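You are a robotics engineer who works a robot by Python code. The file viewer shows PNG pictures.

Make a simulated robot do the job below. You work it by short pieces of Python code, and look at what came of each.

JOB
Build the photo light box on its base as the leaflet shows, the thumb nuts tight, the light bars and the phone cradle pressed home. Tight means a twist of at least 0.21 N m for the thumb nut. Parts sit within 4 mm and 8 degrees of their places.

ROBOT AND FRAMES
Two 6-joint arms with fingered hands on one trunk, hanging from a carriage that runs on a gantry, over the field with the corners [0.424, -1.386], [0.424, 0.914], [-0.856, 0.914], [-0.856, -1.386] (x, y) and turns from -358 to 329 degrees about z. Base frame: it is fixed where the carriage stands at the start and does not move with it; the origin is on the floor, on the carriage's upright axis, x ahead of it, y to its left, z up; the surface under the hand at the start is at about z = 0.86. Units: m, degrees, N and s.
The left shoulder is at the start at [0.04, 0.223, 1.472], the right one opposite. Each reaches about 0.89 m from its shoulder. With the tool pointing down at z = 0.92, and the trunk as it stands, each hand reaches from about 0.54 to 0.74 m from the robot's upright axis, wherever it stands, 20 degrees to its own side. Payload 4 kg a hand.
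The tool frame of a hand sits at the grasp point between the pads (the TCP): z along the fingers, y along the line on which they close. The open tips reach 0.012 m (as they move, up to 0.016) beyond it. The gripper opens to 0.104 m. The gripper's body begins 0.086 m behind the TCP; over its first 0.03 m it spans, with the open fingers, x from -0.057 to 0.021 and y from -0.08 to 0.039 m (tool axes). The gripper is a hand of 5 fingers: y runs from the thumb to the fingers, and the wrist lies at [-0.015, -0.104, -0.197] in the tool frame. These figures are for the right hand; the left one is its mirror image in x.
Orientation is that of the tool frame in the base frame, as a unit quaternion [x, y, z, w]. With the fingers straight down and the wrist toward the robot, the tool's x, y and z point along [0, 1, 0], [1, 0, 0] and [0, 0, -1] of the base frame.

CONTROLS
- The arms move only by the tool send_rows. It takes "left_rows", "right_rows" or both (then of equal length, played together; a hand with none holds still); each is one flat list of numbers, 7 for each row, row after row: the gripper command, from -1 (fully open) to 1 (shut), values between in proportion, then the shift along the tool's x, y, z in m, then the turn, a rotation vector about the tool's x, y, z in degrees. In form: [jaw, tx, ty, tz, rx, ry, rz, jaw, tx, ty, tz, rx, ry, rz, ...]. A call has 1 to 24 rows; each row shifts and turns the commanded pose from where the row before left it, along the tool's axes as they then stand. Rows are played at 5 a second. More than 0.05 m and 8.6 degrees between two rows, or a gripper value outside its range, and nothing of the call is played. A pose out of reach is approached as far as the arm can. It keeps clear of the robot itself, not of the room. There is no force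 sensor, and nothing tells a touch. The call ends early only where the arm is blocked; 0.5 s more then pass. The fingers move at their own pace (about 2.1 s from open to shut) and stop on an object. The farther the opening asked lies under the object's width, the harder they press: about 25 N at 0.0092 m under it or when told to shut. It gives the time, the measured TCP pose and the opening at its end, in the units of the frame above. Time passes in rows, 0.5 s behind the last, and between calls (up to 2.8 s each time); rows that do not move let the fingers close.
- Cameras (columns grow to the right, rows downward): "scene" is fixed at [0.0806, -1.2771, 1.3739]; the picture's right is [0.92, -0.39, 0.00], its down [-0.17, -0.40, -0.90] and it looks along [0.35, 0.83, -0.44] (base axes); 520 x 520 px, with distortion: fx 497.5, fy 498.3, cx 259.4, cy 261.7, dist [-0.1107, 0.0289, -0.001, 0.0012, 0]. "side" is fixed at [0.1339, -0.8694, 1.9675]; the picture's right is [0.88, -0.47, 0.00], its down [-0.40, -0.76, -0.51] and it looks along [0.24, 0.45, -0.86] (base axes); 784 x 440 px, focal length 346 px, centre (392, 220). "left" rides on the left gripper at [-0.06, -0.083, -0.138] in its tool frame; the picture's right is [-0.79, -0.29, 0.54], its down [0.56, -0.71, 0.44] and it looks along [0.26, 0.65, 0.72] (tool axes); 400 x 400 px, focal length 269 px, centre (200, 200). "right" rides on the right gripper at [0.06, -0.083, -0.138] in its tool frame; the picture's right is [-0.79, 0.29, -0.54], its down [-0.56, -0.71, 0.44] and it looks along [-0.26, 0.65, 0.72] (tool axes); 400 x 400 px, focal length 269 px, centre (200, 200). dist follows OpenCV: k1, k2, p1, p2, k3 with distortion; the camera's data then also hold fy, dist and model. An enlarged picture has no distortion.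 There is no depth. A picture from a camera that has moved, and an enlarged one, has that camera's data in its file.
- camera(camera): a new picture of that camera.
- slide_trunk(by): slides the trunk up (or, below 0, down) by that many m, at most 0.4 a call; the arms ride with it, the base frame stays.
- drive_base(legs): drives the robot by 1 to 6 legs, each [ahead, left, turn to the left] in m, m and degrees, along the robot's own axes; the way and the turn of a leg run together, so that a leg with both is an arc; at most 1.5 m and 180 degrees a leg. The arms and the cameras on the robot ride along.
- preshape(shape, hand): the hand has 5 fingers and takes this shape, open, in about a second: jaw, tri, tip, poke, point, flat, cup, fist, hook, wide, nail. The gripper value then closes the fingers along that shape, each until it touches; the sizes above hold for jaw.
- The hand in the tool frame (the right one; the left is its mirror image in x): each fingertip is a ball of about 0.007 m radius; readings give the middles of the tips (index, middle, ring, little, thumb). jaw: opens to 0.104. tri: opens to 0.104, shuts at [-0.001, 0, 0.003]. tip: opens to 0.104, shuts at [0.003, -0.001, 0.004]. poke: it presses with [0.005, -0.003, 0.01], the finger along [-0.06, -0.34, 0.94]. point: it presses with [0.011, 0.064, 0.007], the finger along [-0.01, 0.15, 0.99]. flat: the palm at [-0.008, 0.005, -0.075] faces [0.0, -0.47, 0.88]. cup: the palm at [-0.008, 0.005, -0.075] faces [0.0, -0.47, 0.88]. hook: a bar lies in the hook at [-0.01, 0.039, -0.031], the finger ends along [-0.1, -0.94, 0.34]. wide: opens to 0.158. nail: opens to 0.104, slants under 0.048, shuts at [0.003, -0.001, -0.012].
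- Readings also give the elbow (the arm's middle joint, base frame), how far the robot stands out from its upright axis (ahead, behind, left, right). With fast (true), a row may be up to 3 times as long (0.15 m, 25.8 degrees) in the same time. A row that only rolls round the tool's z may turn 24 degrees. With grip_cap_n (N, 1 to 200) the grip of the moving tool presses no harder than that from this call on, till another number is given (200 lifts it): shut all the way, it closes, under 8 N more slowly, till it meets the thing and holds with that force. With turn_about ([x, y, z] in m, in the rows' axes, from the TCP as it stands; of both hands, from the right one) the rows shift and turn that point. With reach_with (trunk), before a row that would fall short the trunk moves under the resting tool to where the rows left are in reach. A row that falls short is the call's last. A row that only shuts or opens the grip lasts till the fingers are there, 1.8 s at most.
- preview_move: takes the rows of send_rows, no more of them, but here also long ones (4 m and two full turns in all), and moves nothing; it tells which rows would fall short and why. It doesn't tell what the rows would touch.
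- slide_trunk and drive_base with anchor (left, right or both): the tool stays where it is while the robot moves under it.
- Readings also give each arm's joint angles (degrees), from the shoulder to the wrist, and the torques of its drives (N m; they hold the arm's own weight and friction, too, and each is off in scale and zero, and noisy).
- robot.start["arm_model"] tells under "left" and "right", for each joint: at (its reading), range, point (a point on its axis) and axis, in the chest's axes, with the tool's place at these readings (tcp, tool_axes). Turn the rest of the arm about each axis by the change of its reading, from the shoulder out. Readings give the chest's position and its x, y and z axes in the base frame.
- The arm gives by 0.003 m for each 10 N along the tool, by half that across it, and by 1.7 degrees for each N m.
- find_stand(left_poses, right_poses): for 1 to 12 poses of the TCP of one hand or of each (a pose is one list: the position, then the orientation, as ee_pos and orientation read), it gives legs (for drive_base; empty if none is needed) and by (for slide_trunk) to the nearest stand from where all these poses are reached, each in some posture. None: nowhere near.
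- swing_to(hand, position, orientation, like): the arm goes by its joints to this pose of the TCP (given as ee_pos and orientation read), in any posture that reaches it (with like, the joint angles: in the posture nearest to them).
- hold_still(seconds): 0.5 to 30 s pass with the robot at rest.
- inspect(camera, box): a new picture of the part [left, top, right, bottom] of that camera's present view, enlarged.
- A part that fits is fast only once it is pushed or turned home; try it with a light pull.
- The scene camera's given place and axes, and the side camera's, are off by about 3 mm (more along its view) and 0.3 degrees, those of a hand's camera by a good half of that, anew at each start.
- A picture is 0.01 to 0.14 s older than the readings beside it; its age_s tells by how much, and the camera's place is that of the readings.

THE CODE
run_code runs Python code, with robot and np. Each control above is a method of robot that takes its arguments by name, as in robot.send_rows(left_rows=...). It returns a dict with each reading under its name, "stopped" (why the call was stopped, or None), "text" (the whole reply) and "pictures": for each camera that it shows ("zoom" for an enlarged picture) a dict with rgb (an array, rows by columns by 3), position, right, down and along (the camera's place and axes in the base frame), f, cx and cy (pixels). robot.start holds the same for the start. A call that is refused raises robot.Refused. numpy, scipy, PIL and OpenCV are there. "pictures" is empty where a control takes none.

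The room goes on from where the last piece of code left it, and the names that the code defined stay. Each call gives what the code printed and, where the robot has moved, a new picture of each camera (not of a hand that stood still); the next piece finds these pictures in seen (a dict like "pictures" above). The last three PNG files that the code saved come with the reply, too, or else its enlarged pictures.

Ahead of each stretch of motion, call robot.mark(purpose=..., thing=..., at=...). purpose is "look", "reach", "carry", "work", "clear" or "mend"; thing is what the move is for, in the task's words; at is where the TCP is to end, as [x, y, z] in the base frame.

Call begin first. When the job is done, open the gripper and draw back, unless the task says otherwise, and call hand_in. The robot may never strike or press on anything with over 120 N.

Request:
begin()

```text
The code runs in /workdir/runs/start0.
clock: 0.0
left_ee_pos: [0.5932, 0.4251, 1.0949]
left_orientation: [0.707, 0.707, 0.0, -0.001]
left_opening: 0.1035
left_shape: jaw
left_fingertips: [[-0.0103, 0.0591, 0.0035], [0.01, 0.0599, 0.0035], [0.0306, 0.0586, 0.0001], [0.0559, 0.0548, -0.0184], [-0.0001, -0.0586, 0.002]]
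left_joint angles: [23.6, 24.1, 0.0, 89.4, 24.2, -76.0, -0.2]
left_joint torques: [14.66, 6.5, -1.0, 9.15, -0.64, 0.66, -0.01]
left_elbow: [0.1919, 0.3633, 1.1953]
right_ee_pos: [0.3754, -0.5179, 0.9799]
right_orientation: [0.707, 0.707, 0.001, 0.001]
right_opening: 0.1037
right_shape: jaw
right_fingertips: [[0.0115, 0.0581, 0.0029], [-0.0093, 0.0597, 0.0044], [-0.0315, 0.0586, -0.0003], [-0.055, 0.0547, -0.018], [-0.0004, -0.0596, 0.0023]]
right_joint angles: [-29.9, 57.5, 0.0, 103.8, 37.9, -32.5, 22.0]
right_joint torques: [3.96, 12.34, 0.23, 4.22, -0.94, 0.71, 0.01]
right_elbow: [-0.0231, -0.5145, 1.2955]
trunk travel left (down, up): [-0.725, 0.075]
robot x, y, heading: [0.0026, 0.0017, -0.3]
stands out: [0.668, 0.094, 0.487, 0.587]
chest position: [-0.0004, 0.0005, 1.4719]
chest axes: [[1.0, 0.0, 0.0], [0.0, 1.0, 0.0], [0.0, 0.0, 1.0]]
at 0 s; pictures: scene, right, left, side
```

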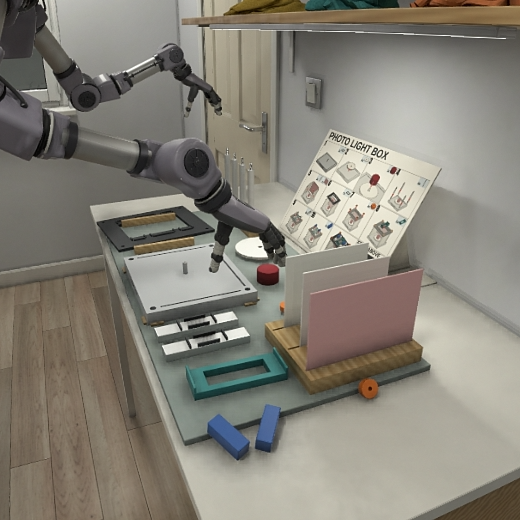

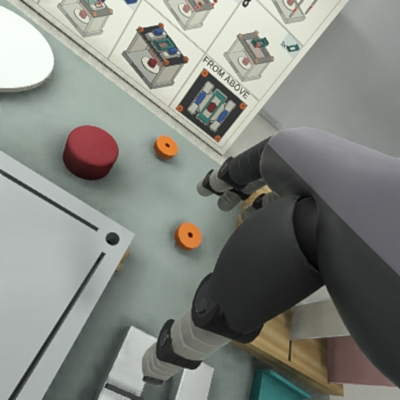

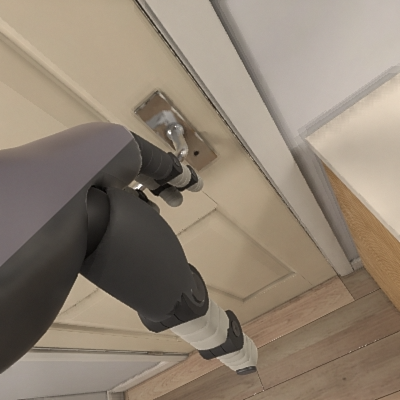

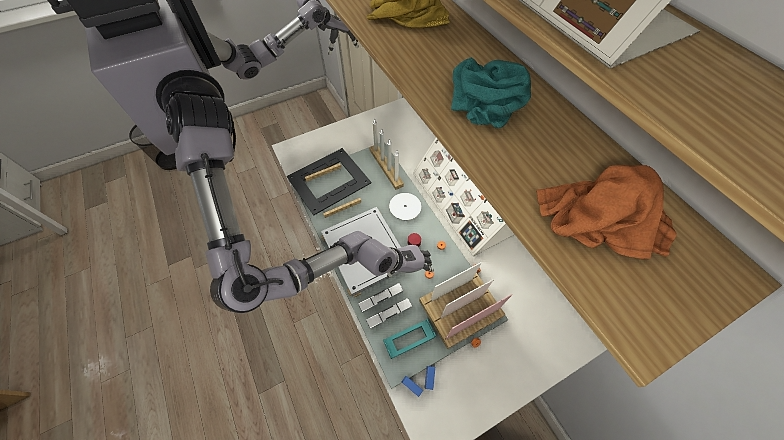

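```python
from PIL import Image
import os, json
def save(p,name,scale=1):
    im=Image.fromarray(p['rgb'] if isinstance(p,dict) else p)
    if scale!=1: im=im.resize((int(im.width*scale),int(im.height*scale)),Image.LANCZOS)
    im.save(name)
r=robot.inspect(camera='scene',box=[275,120,445,290])
print(r['text']); print(r['pictures']['zoom']['rgb'].shape)
save(r['pictures']['zoom'],'a.png')
r=robot.inspect(camera='side',box=[405,130,515,260])
save(r['pictures']['zoom'],'b.png')
r=robot.inspect(camera='right',box=[60,0,330,170])
save(r['pictures']['zoom'],'c.png')
print(robot.start.keys())
print(robot.start['arm_model'])
```

```text
2.99 times; it has an f, cx and cy of its own
(520, 520, 3)
dict_keys(['stopped', 'text', 'clock', 'left_ee_pos', 'left_orientation', 'left_opening', 'left_shape', 'left_fingertips', 'left_joint angles', 'left_joint torques', 'left_elbow', 'right_ee_pos', 'right_orientation', 'right_opening', 'right_shape', 'right_fingertips', 'right_joint angles', 'right_joint torques', 'right_elbow', 'trunk travel left (down, up)', 'robot x, y, heading', 'stands out', 'chest position', 'chest axes', 'pictures', 'arm_model'])
{'left': {'at': [23.55, 24.09, 0.0, 89.42, 24.15, -76.02, -0.25], 'range': [[-66.0, 170.0], [-23.0, 147.0], [0.0, 0.0], [2.0, 144.0], [-164.0, 164.0], [-115.0, 115.0], [-172.0, 172.0]], 'point': [[0.04, 0.1524, 0.0], [0.04, 0.223, 0.0], [0.0777, 0.2651, -0.0864], [0.1933, 0.3635, -0.2759], [0.295, 0.3762, -0.2627], [0.4881, 0.4397, -0.1807], [0.5212, 0.4397, -0.2246]], 'axis': [[0.0, -1.0, 0.0], [0.9167, 0.0, 0.3996], [0.0, 0.0, 0.0], [0.1631, -0.9129, -0.3742], [-0.9203, -0.0041, -0.3911], [0.0034, -1.0, 0.0026], [-0.6019, 0.0, 0.7986]], 'slides': [False, False, False, False, False, False, False], 'tcp': [0.5925, 0.4247, -0.3779], 'tool_axes':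 [[0.0001, 1.0, 0.0], [1.0, -0.0001, 0.0001], [0.0001, 0.0, -1.0]]}, 'right': {'at': [-29.93, 57.5, 0.0, 103.85, 37.94, -32.54, 21.99], 'range': [[-66.0, 170.0], [-23.0, 147.0], [0.0, 0.0], [2.0, 144.0], [-164.0, 164.0], [-115.0, 115.0], [-172.0, 172.0]], 'point': [[0.04, -0.1523, 0.0], [0.04, -0.223, 0.0], [0.0123, -0.3101, -0.0481], [-0.026, -0.5132, -0.1753], [0.0619, -0.5181, -0.2295], [0.2708, -0.5337, -0.2938], [0.3039, -0.5337, -0.3377]], 'axis': [[0.0, -1.0, 0.0], [-0.8666, 0.0, 0.499], [0.0, 0.0, 0.0], [0.4208, -0.5373, 0.7309], [0.9056, 0.2018, -0.373], [0.2994, -0.9272, 0.225], [0.6017, 0.0005, -0.7987]], 'slides': [False, False, False, False, False, False, False], 'tcp': [0.3752, -0.5186, -0.491], 'tool_axes': [[-0.0004, 1.0, 0.0003], [1.0, 0.0004, -0.0001], [-0.0001, 0.0003, -1.0]]}}
at 0 s; pictures: a.png, b.png, c.png
```

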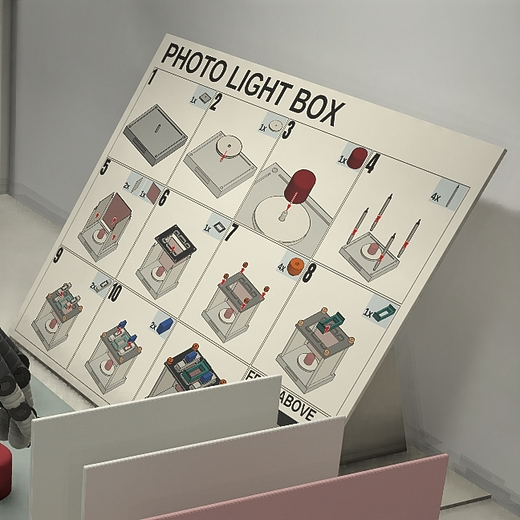

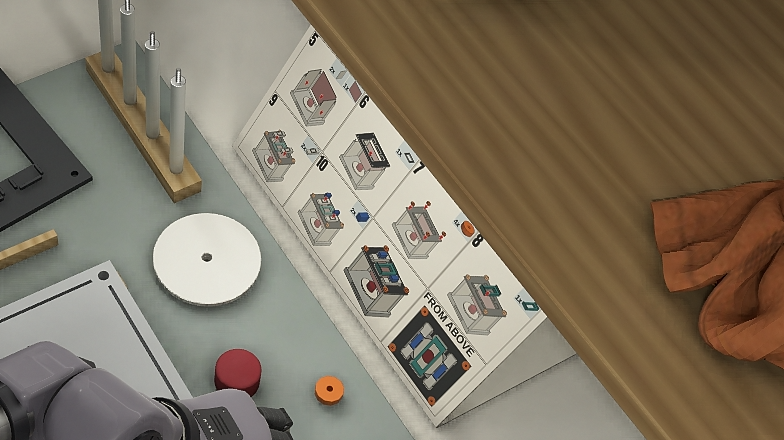

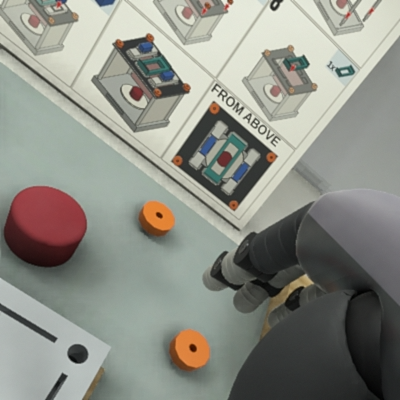

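```python
def zoom(cam,box,name=None,scale=1):
    r=robot.inspect(camera=cam,box=[int(b) for b in box])
    p=r['pictures']['zoom']
    if name: save(p,name,scale)
    return p
zoom('scene',[305,135,385,215],'a.png',2)
zoom('scene',[355,155,435,235],'b.png',2)
zoom('scene',[278,170,358,250],'c.png',2)
```

```text
at 0 s; pictures: a.png, b.png, c.png
```

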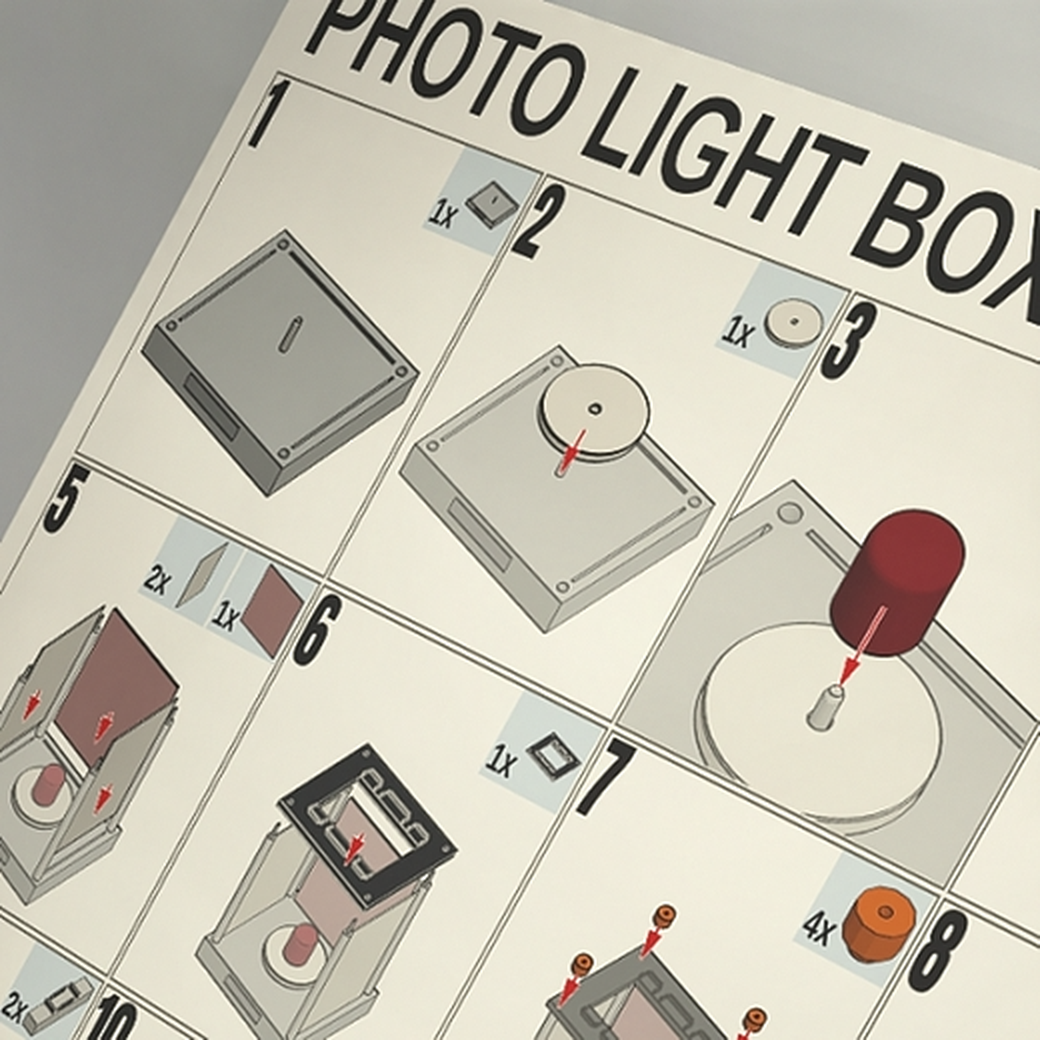

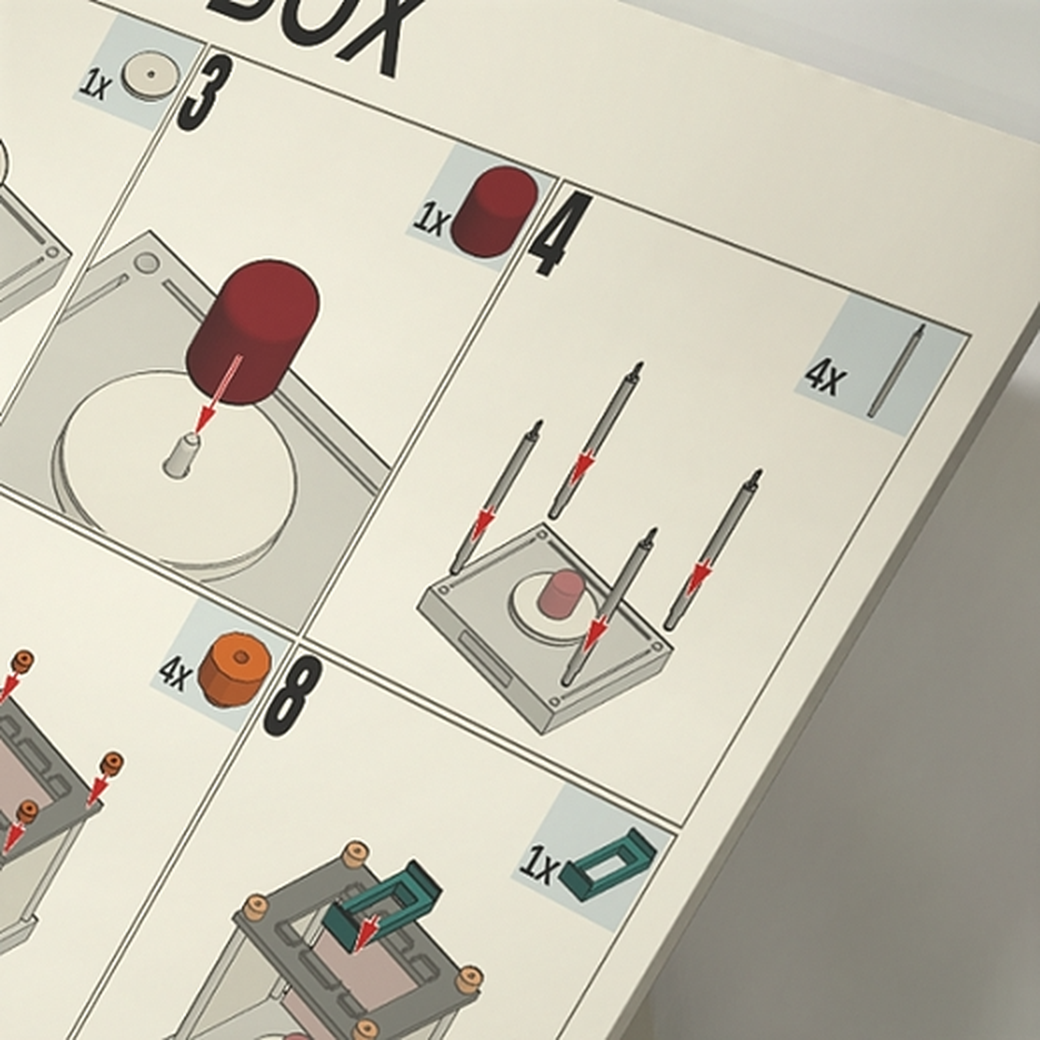

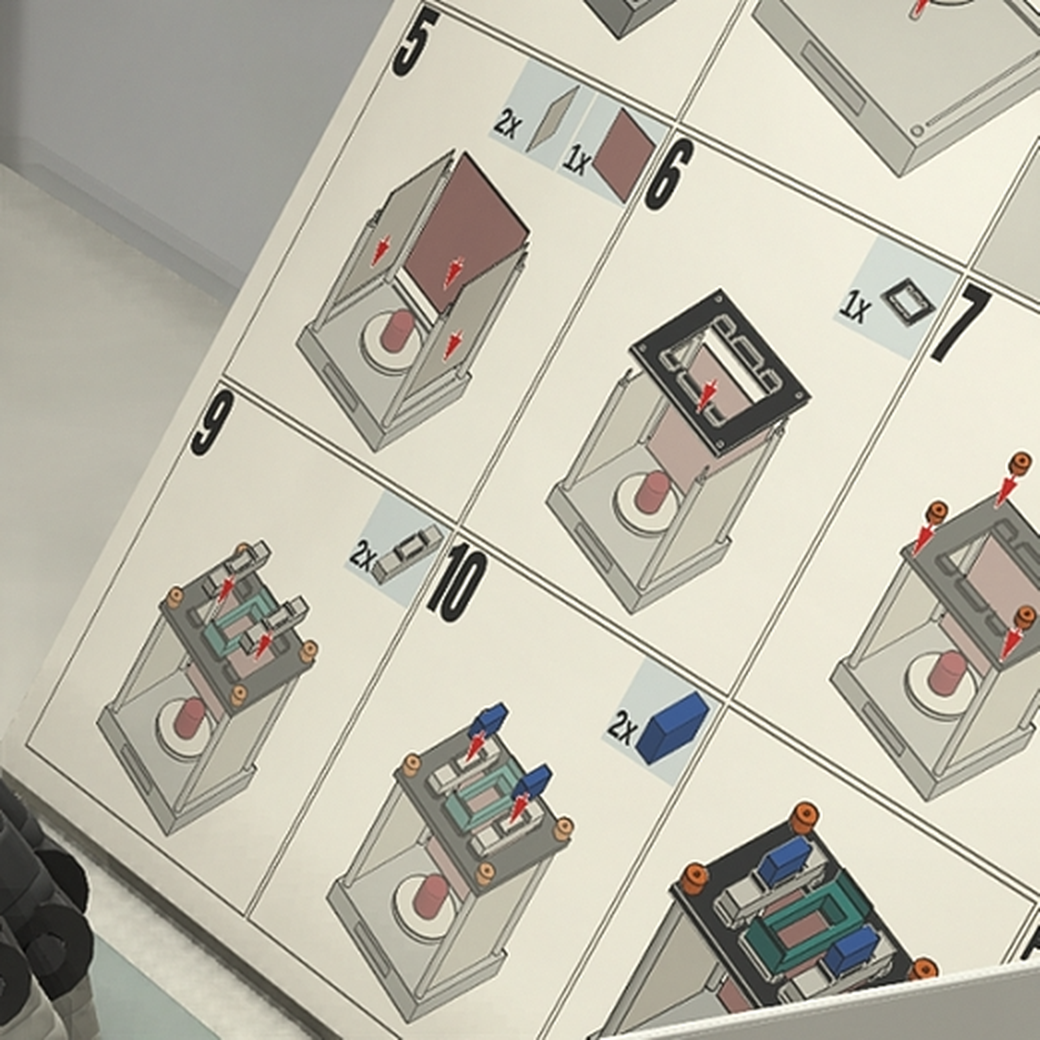

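```python
zoom('right',[110,10,260,160],'a.png',2.5)
zoom('scene',[90,190,290,390],'b.png',2)
zoom('side',[265,110,525,410],'c.png',2)
```

```text
at 0 s; pictures: a.png, b.png, c.png
```

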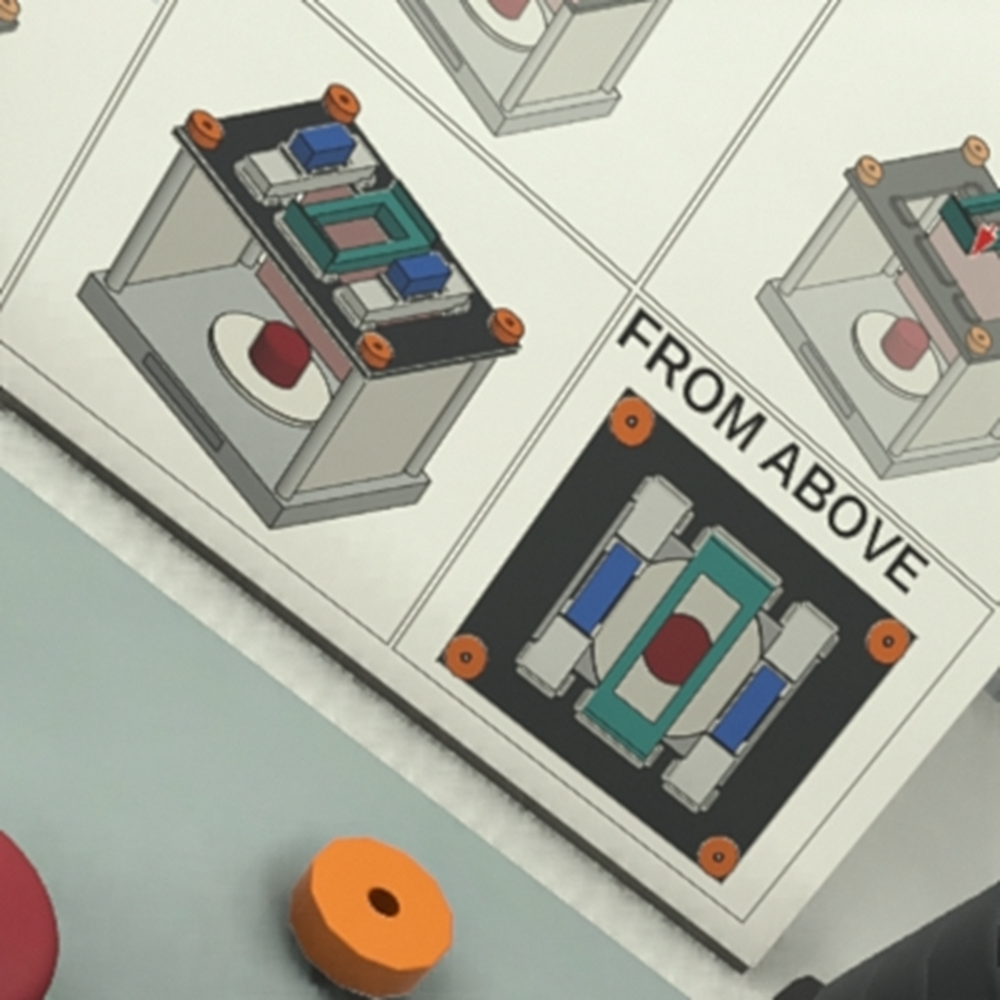

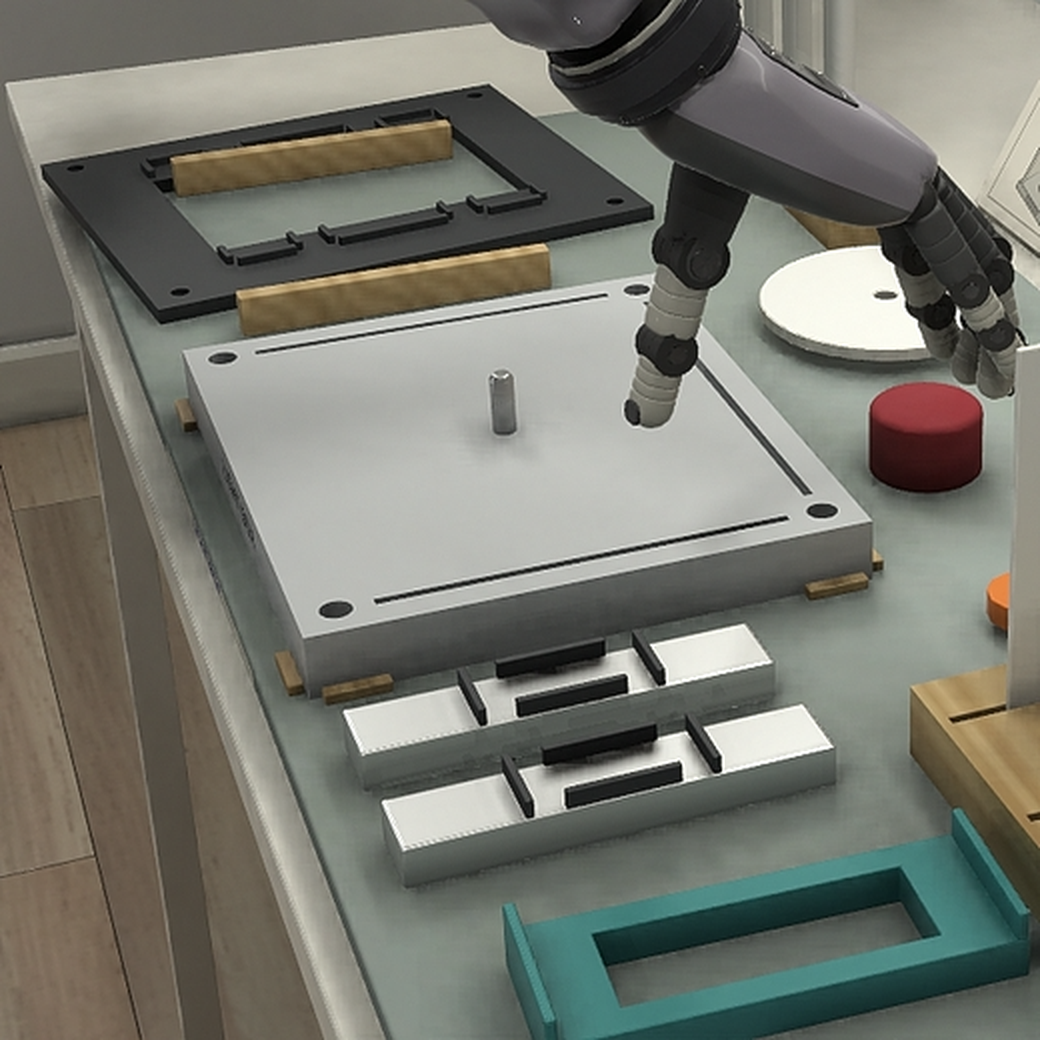

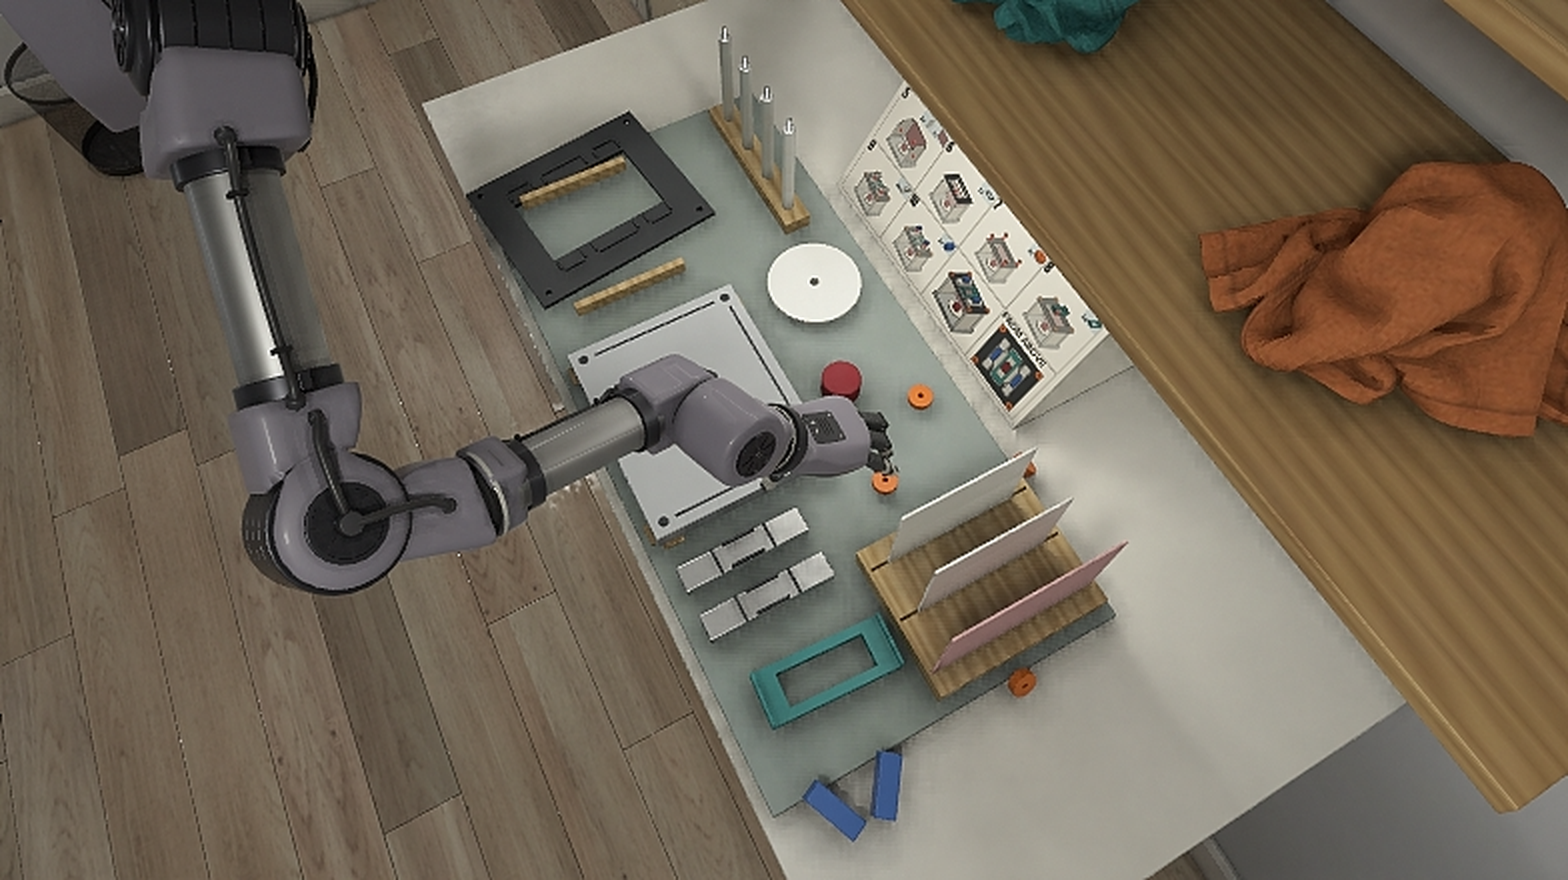

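```python
print({k:v for k,v in robot.start['pictures']['scene'].items() if k!='rgb'})
print({k:v for k,v in robot.start['pictures']['side'].items() if k!='rgb'})
print({k:v for k,v in robot.start['pictures']['right'].items() if k!='rgb'})
Z={}
Z['s_frame']=zoom('scene',[92,170,222,300],'a.png',2)
Z['t_frame']=zoom('side',[280,140,400,225],'b.png',2)
Z['t_posts']=zoom('side',[350,110,450,230],'c.png',2)
print({k:v for k,v in Z['s_frame'].items() if k!='rgb'})
```

```text
{'position': array([ 0.0806, -1.2771,  1.3739]), 'right': array([ 0.9196, -0.3928,  0.    ]), 'down': array([-0.172 , -0.4028, -0.899 ]), 'along': array([ 0.3531,  0.8267, -0.438 ]), 'f': 497.5, 'cx': 259.4, 'cy': 261.7, 'fy': 498.3, 'dist': array([-0.1107,  0.0289, -0.001 ,  0.0012,  0.    ]), 'model': 'radial', 'age_s': 0.07}
{'position': array([ 0.1339, -0.8694,  1.9675]), 'right': array([ 0.8823, -0.4708,  0.    ]), 'down': array([-0.4042, -0.7575, -0.5127]), 'along': array([ 0.2413,  0.4523, -0.8586]), 'f': 345.8, 'cx': 392.0, 'cy': 220.0, 'age_s': 0.055}
{'position': array([ 0.2924, -0.4586,  1.1207]), 'right': array([ 0.2895, -0.7882,  0.5431]), 'down': array([-0.7071, -0.5585, -0.4337]), 'along': array([ 0.6451, -0.2584, -0.719 ]), 'f': 268.6, 'cx': 200.0, 'cy': 200.0, 'age_s': 0.024}
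{'position': array([ 0.0806, -1.2771,  1.3739]), 'right': array([ 0.9196, -0.3928,  0.    ]), 'down': array([-0.172 , -0.4028, -0.899 ]), 'along': array([ 0.3531,  0.8267, -0.438 ]), 'f': 1947.1, 'cx': 666.6, 'cy': 366.0, 'age_s': 0.07}
at 0 s; pictures: a.png, b.png, c.png
```

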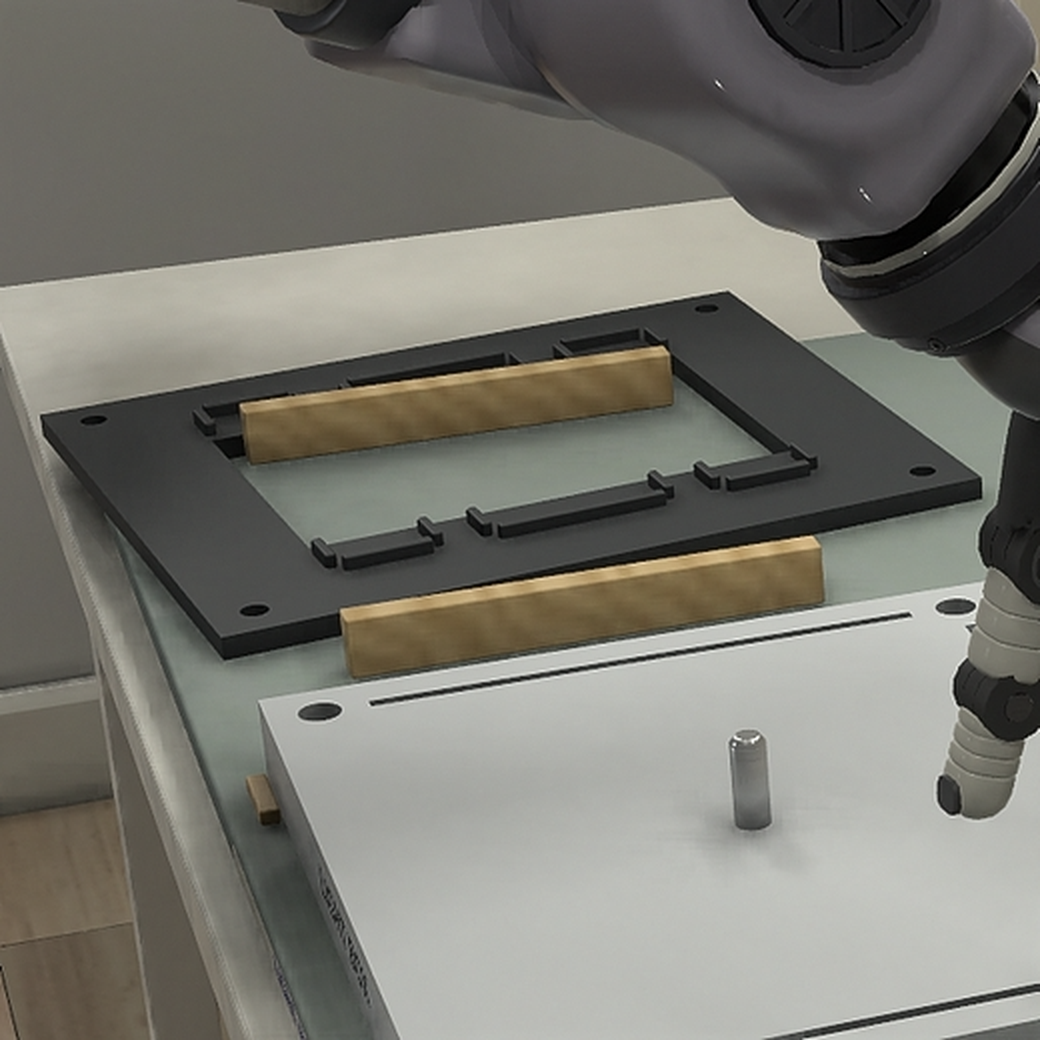

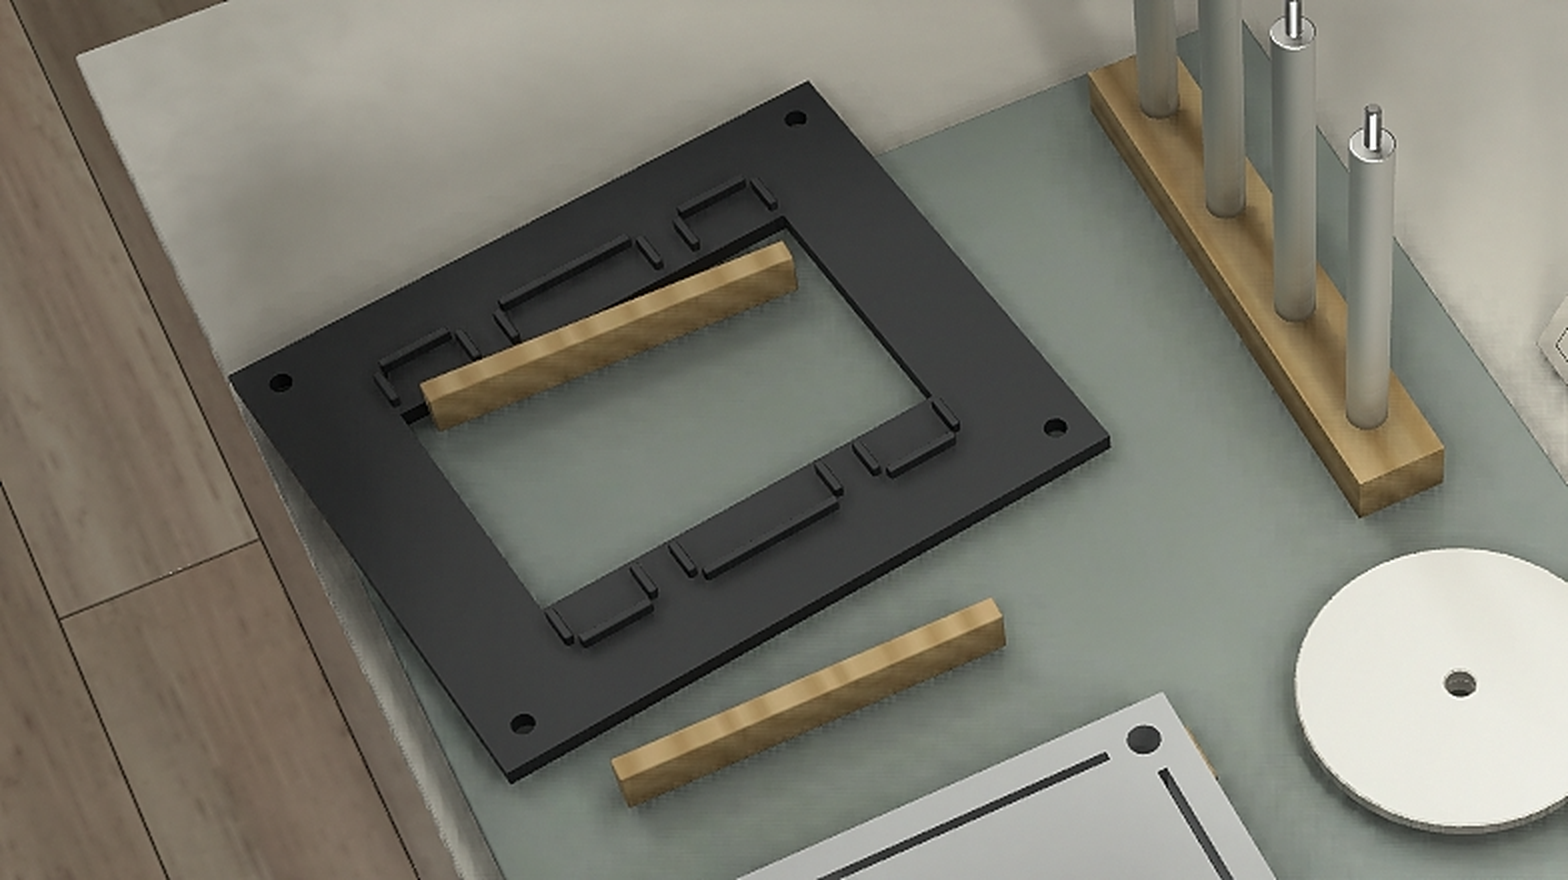

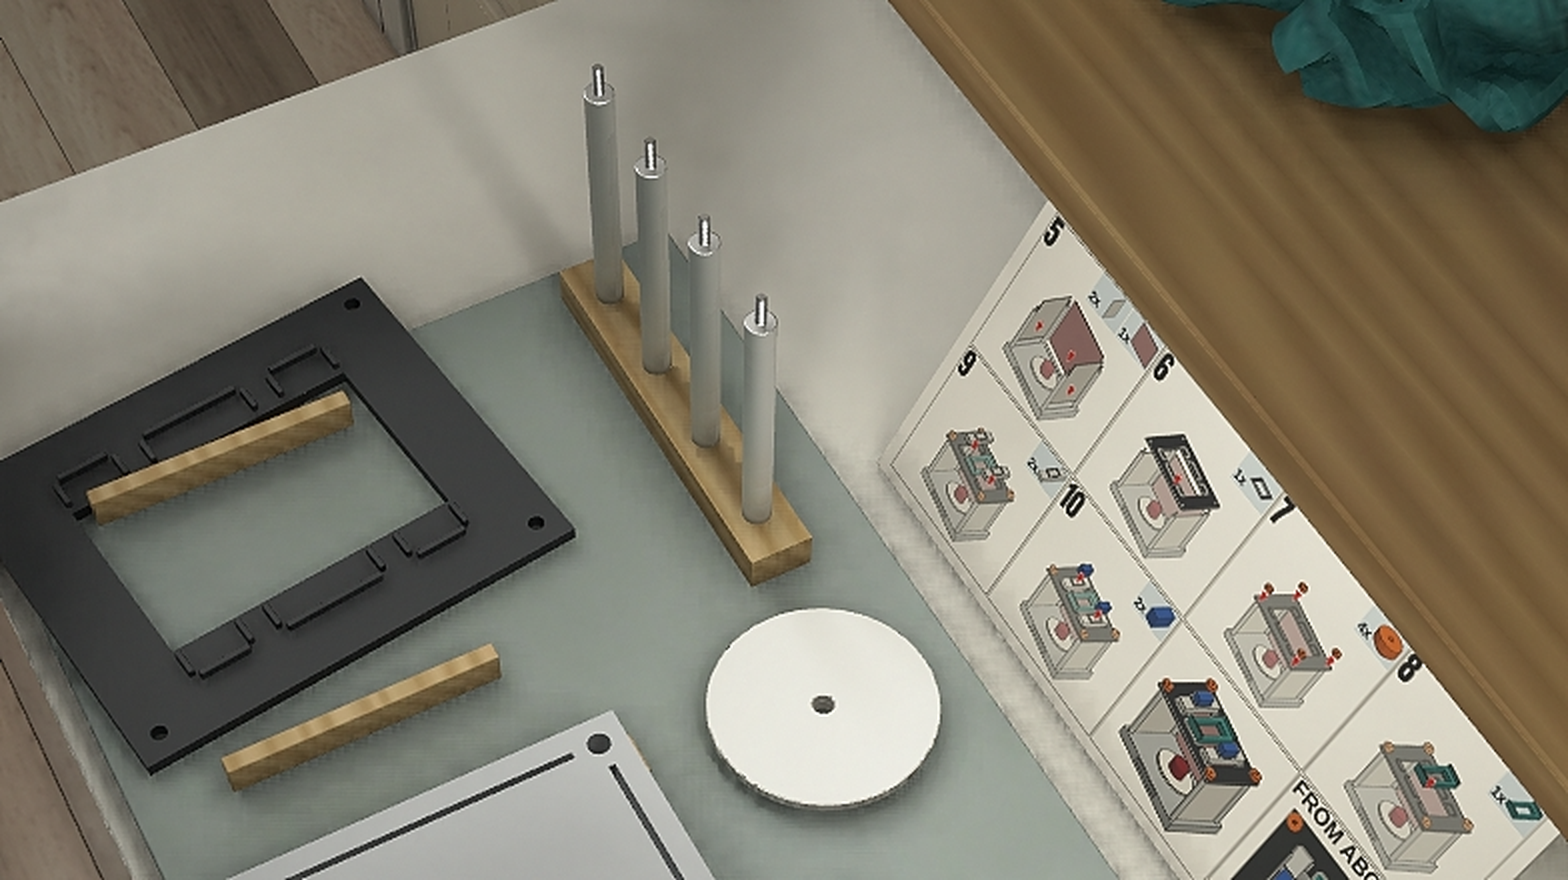

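```python
import cv2
from scipy.spatial.transform import Rotation as Rot
from scipy.optimize import least_squares
np.set_printoptions(precision=4,suppress=True,linewidth=160)
def ray(p,u,v,s=1):
    u=u/s; v=v/s
    x=(u-p['cx'])/p['f']; y=(v-p['cy'])/p.get('fy',p['f'])
    if 'dist' in p:
        xy=cv2.undistortPoints(np.array([[[x,y]]],float),np.eye(3),np.array(p['dist'],float))[0,0]; x,y=xy
    d=np.array(p['along'])+x*np.array(p['right'])+y*np.array(p['down'])
    return np.array(p['position'],float),d/np.linalg.norm(d)
def onz(p,u,v,z,s=1):
    o,d=ray(p,u,v,s); return o+d*(z-o[2])/d[2]
def tri(*rays):
    A=np.zeros((3,3));b=np.zeros(3)
    for o,d in rays:
        M=np.eye(3)-np.outer(d,d);A+=M;b+=M@o
    X=np.linalg.solve(A,b)
    return X,[round(float(np.linalg.norm(np.cross(X-o,d))),4) for o,d in rays]
def proj(p,X,s=1):
    d=np.array(X,float)-p['position']
    x=d@p['right']/(d@p['along']); y=d@p['down']/(d@p['along'])
    if 'dist' in p:
        k1,k2,p1,p2,k3=p['dist']; r2=x*x+y*y; k=1+k1*r2+k2*r2*r2+k3*r2**3
        x,y=x*k+2*p1*x*y+p2*(r2+2*x*x), y*k+p1*(r2+2*y*y)+2*p2*x*y
    return np.array([p['cx']+p['f']*x,p['cy']+p.get('fy',p['f'])*y])*s
Z['s_base']=zoom('scene',[120,205,290,340],'a.png',2)
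Z['t_base']=zoom('side',[315,190,455,300],'b.png',2)
Z['r0']=zoom('right',[0,0,220,400],'c.png',2.5)
```

```text
at 0 s; pictures: a.png, b.png, c.png
```

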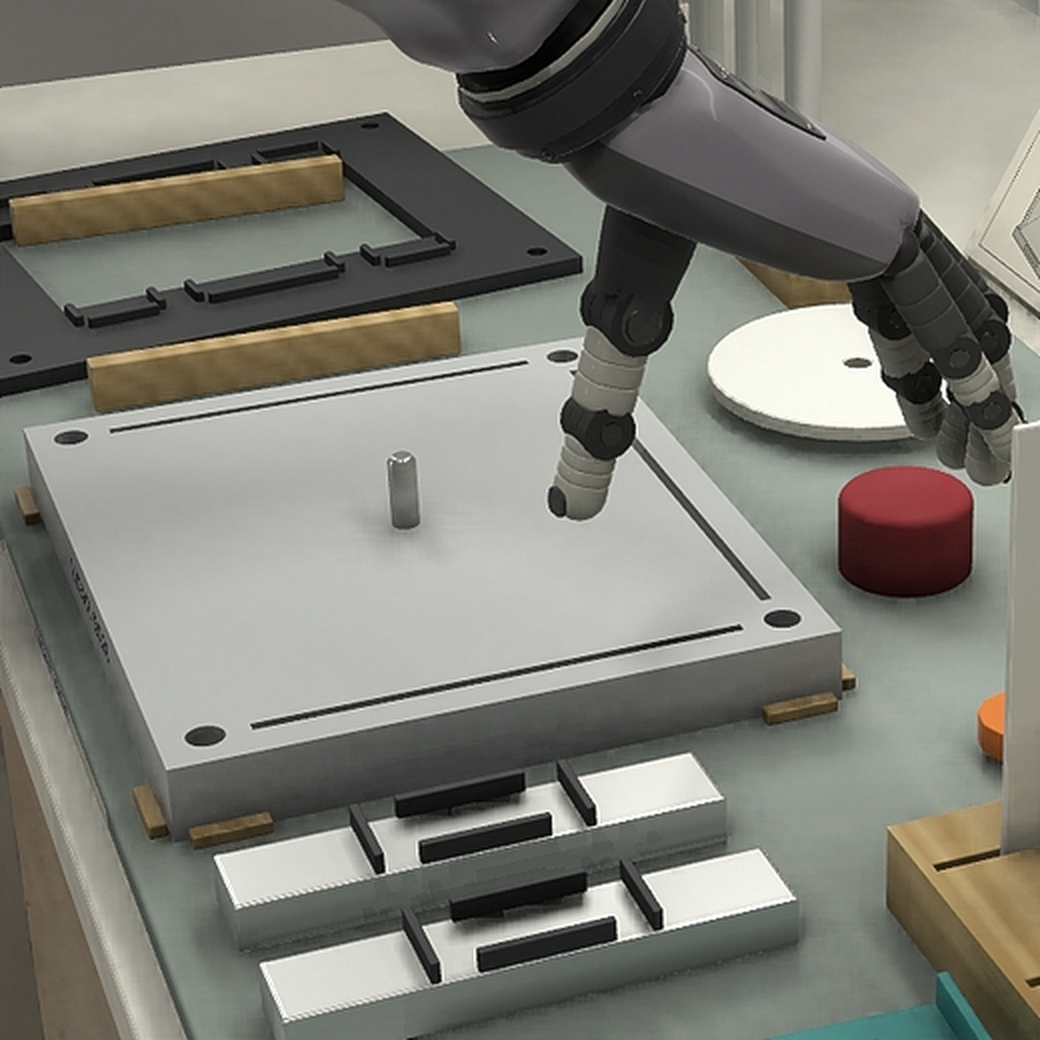

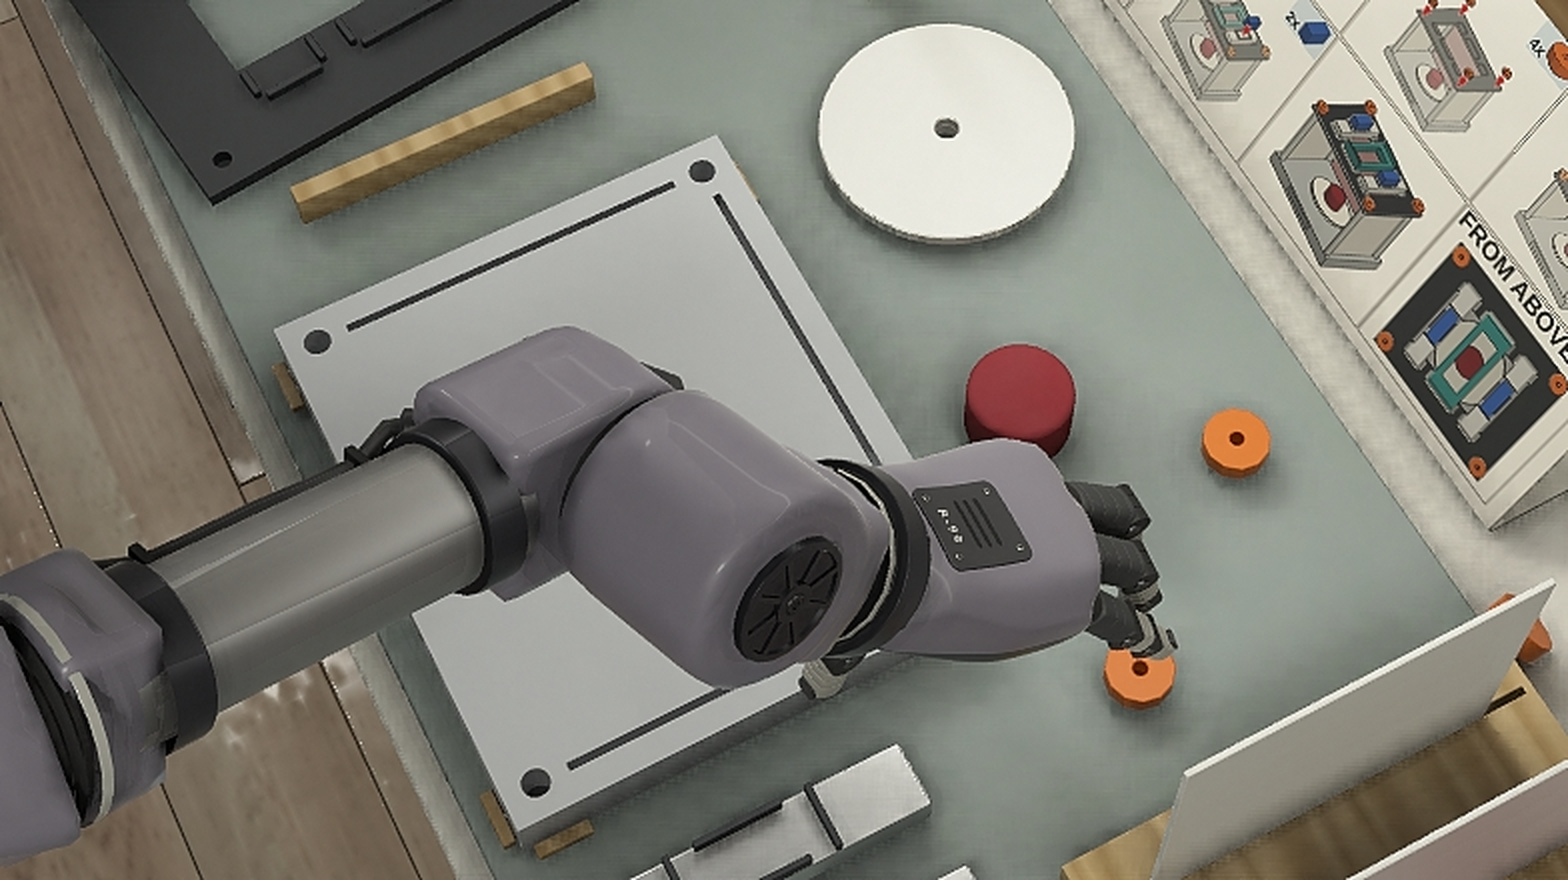

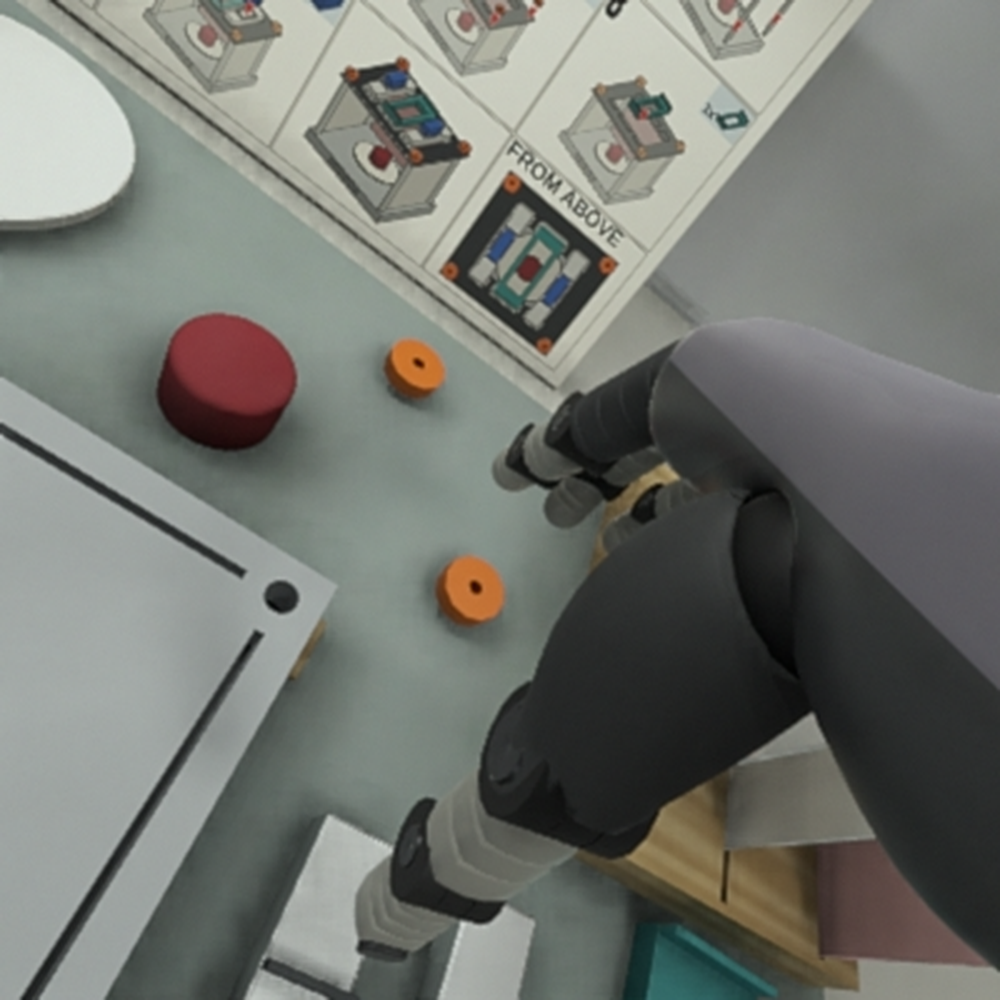

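```python
S,T,R0=Z['s_base'],Z['t_base'],Z['r0']
P={}
def rep(n,*rs):
    X,e=tri(*rs); P[n]=X; print(n,X,e); return X
rep('hFL',ray(S,71,438,2),ray(T,317,342,2))
rep('hBL',ray(S,563,357,2),ray(T,702,171,2))
rep('hFR',ray(S,205,736,2),ray(T,535.5,782.5,2))
rep('hBR',ray(S,782,618.5,2),ray(R0,281,596.5,2.5))
rep('cFL',ray(S,23,429,2),ray(T,274,329,2))
rep('cFR',ray(S,165,771,2),ray(T,519,834,2))
rep('cBR',ray(S,843,630,2),ray(R0,337,585,2.5))
rep('disc',ray(S,857,362.5,2),ray(T,946,127.5,2))
rep('knob',ray(S,906,497,2),ray(T,1020,394,2),ray(R0,232,365,2.5))
rep('nut1',ray(T,1237,438,2),ray(R0,419,363,2.5))
rep('nut2',ray(T,1140,668,2),ray(R0,475.5,587,2.5))
SF,TF=Z['s_frame'],Z['t_frame']
rep('f1',ray(SF,93,420.5,2),ray(TF,281,382.5,2))
rep('f2',ray(SF,707,309,2),ray(TF,796,118,2))
rep('f3',ray(SF,923,471,2),ray(TF,1055,427.5,2))
rep('f4',ray(SF,255,610.5,2),ray(TF,523,723.5,2))
rep('fc1',ray(SF,41,414,2),ray(TF,230,376,2))
rep('fc2',ray(SF,728,291,2),ray(TF,809,81,2))
rep('fc3',ray(SF,982,476,2),ray(TF,1111,436,2))
rep('fc4',ray(SF,222,638,2),ray(TF,511,772,2))
rep('fc4b',ray(SF,225,660,2),ray(TF,513,783,2))
rep('fc3b',ray(SF,982,498,2),ray(TF,1110,448,2))
print('pin', onz(S,405,521,P['hFR'][2],2), onz(S,401,456,P['hFR'][2]+0.03,2))
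Z['s_r']=zoom('scene',[150,300,310,470],'a.png',2)
Z['t_r']=zoom('side',[345,270,465,405],'b.png',2)
Z['s_p']=zoom('scene',[255,230,435,410],'c.png',2)
```

```text
hFL [ 0.2077 -0.2396  0.8908] [0.0007, 0.0007]
hBL [ 0.3988 -0.2393  0.8898] [0.0007, 0.0007]
hFR [ 0.2076 -0.4707  0.8916] [0.0009, 0.0009]
hBR [ 0.3971 -0.4777  0.8955] [0.0007, 0.0007]
cFL [ 0.1931 -0.2243  0.8905] [0.0003, 0.0003]
cFR [ 0.1924 -0.4874  0.8924] [0.0006, 0.0006]
cBR [ 0.4123 -0.4927  0.8956] [0.0007, 0.0007]
disc [ 0.5137 -0.2645  0.8776] [0.0005, 0.0005]
knob [ 0.4687 -0.4131  0.8963] [0.0012, 0.0023, 0.0015]
nut1 [ 0.5398 -0.4739  0.8934] [0.0011, 0.0011]
nut2 [ 0.4476 -0.5445  0.8941] [0.0004, 0.0004]
f1 [0.1821 0.0731 0.8716] [0.0, 0.0]
f2 [0.4119 0.1044 0.8703] [0.0, 0.0]
f3 [ 0.4362 -0.0868  0.8716] [0.0005, 0.0005]
f4 [ 0.2072 -0.117   0.8723] [0.0005, 0.0005]
fc1 [0.1659 0.0847 0.8724] [0.0, 0.0]
fc2 [0.4244 0.1198 0.8707] [0.0001, 0.0001]
fc3 [ 0.4528 -0.101   0.8724] [0.0003, 0.0003]
fc4 [ 0.1951 -0.1343  0.8723] [0.0002, 0.0002]
fc4b [ 0.1948 -0.1339  0.8647] [0.0001, 0.0001]
fc3b [ 0.4526 -0.1001  0.864 ] [0.0005, 0.0005]
pin [ 0.3037 -0.355   0.8916] [ 0.3016 -0.3646  0.9216]
at 0 s; pictures: a.png, b.png, c.png
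```

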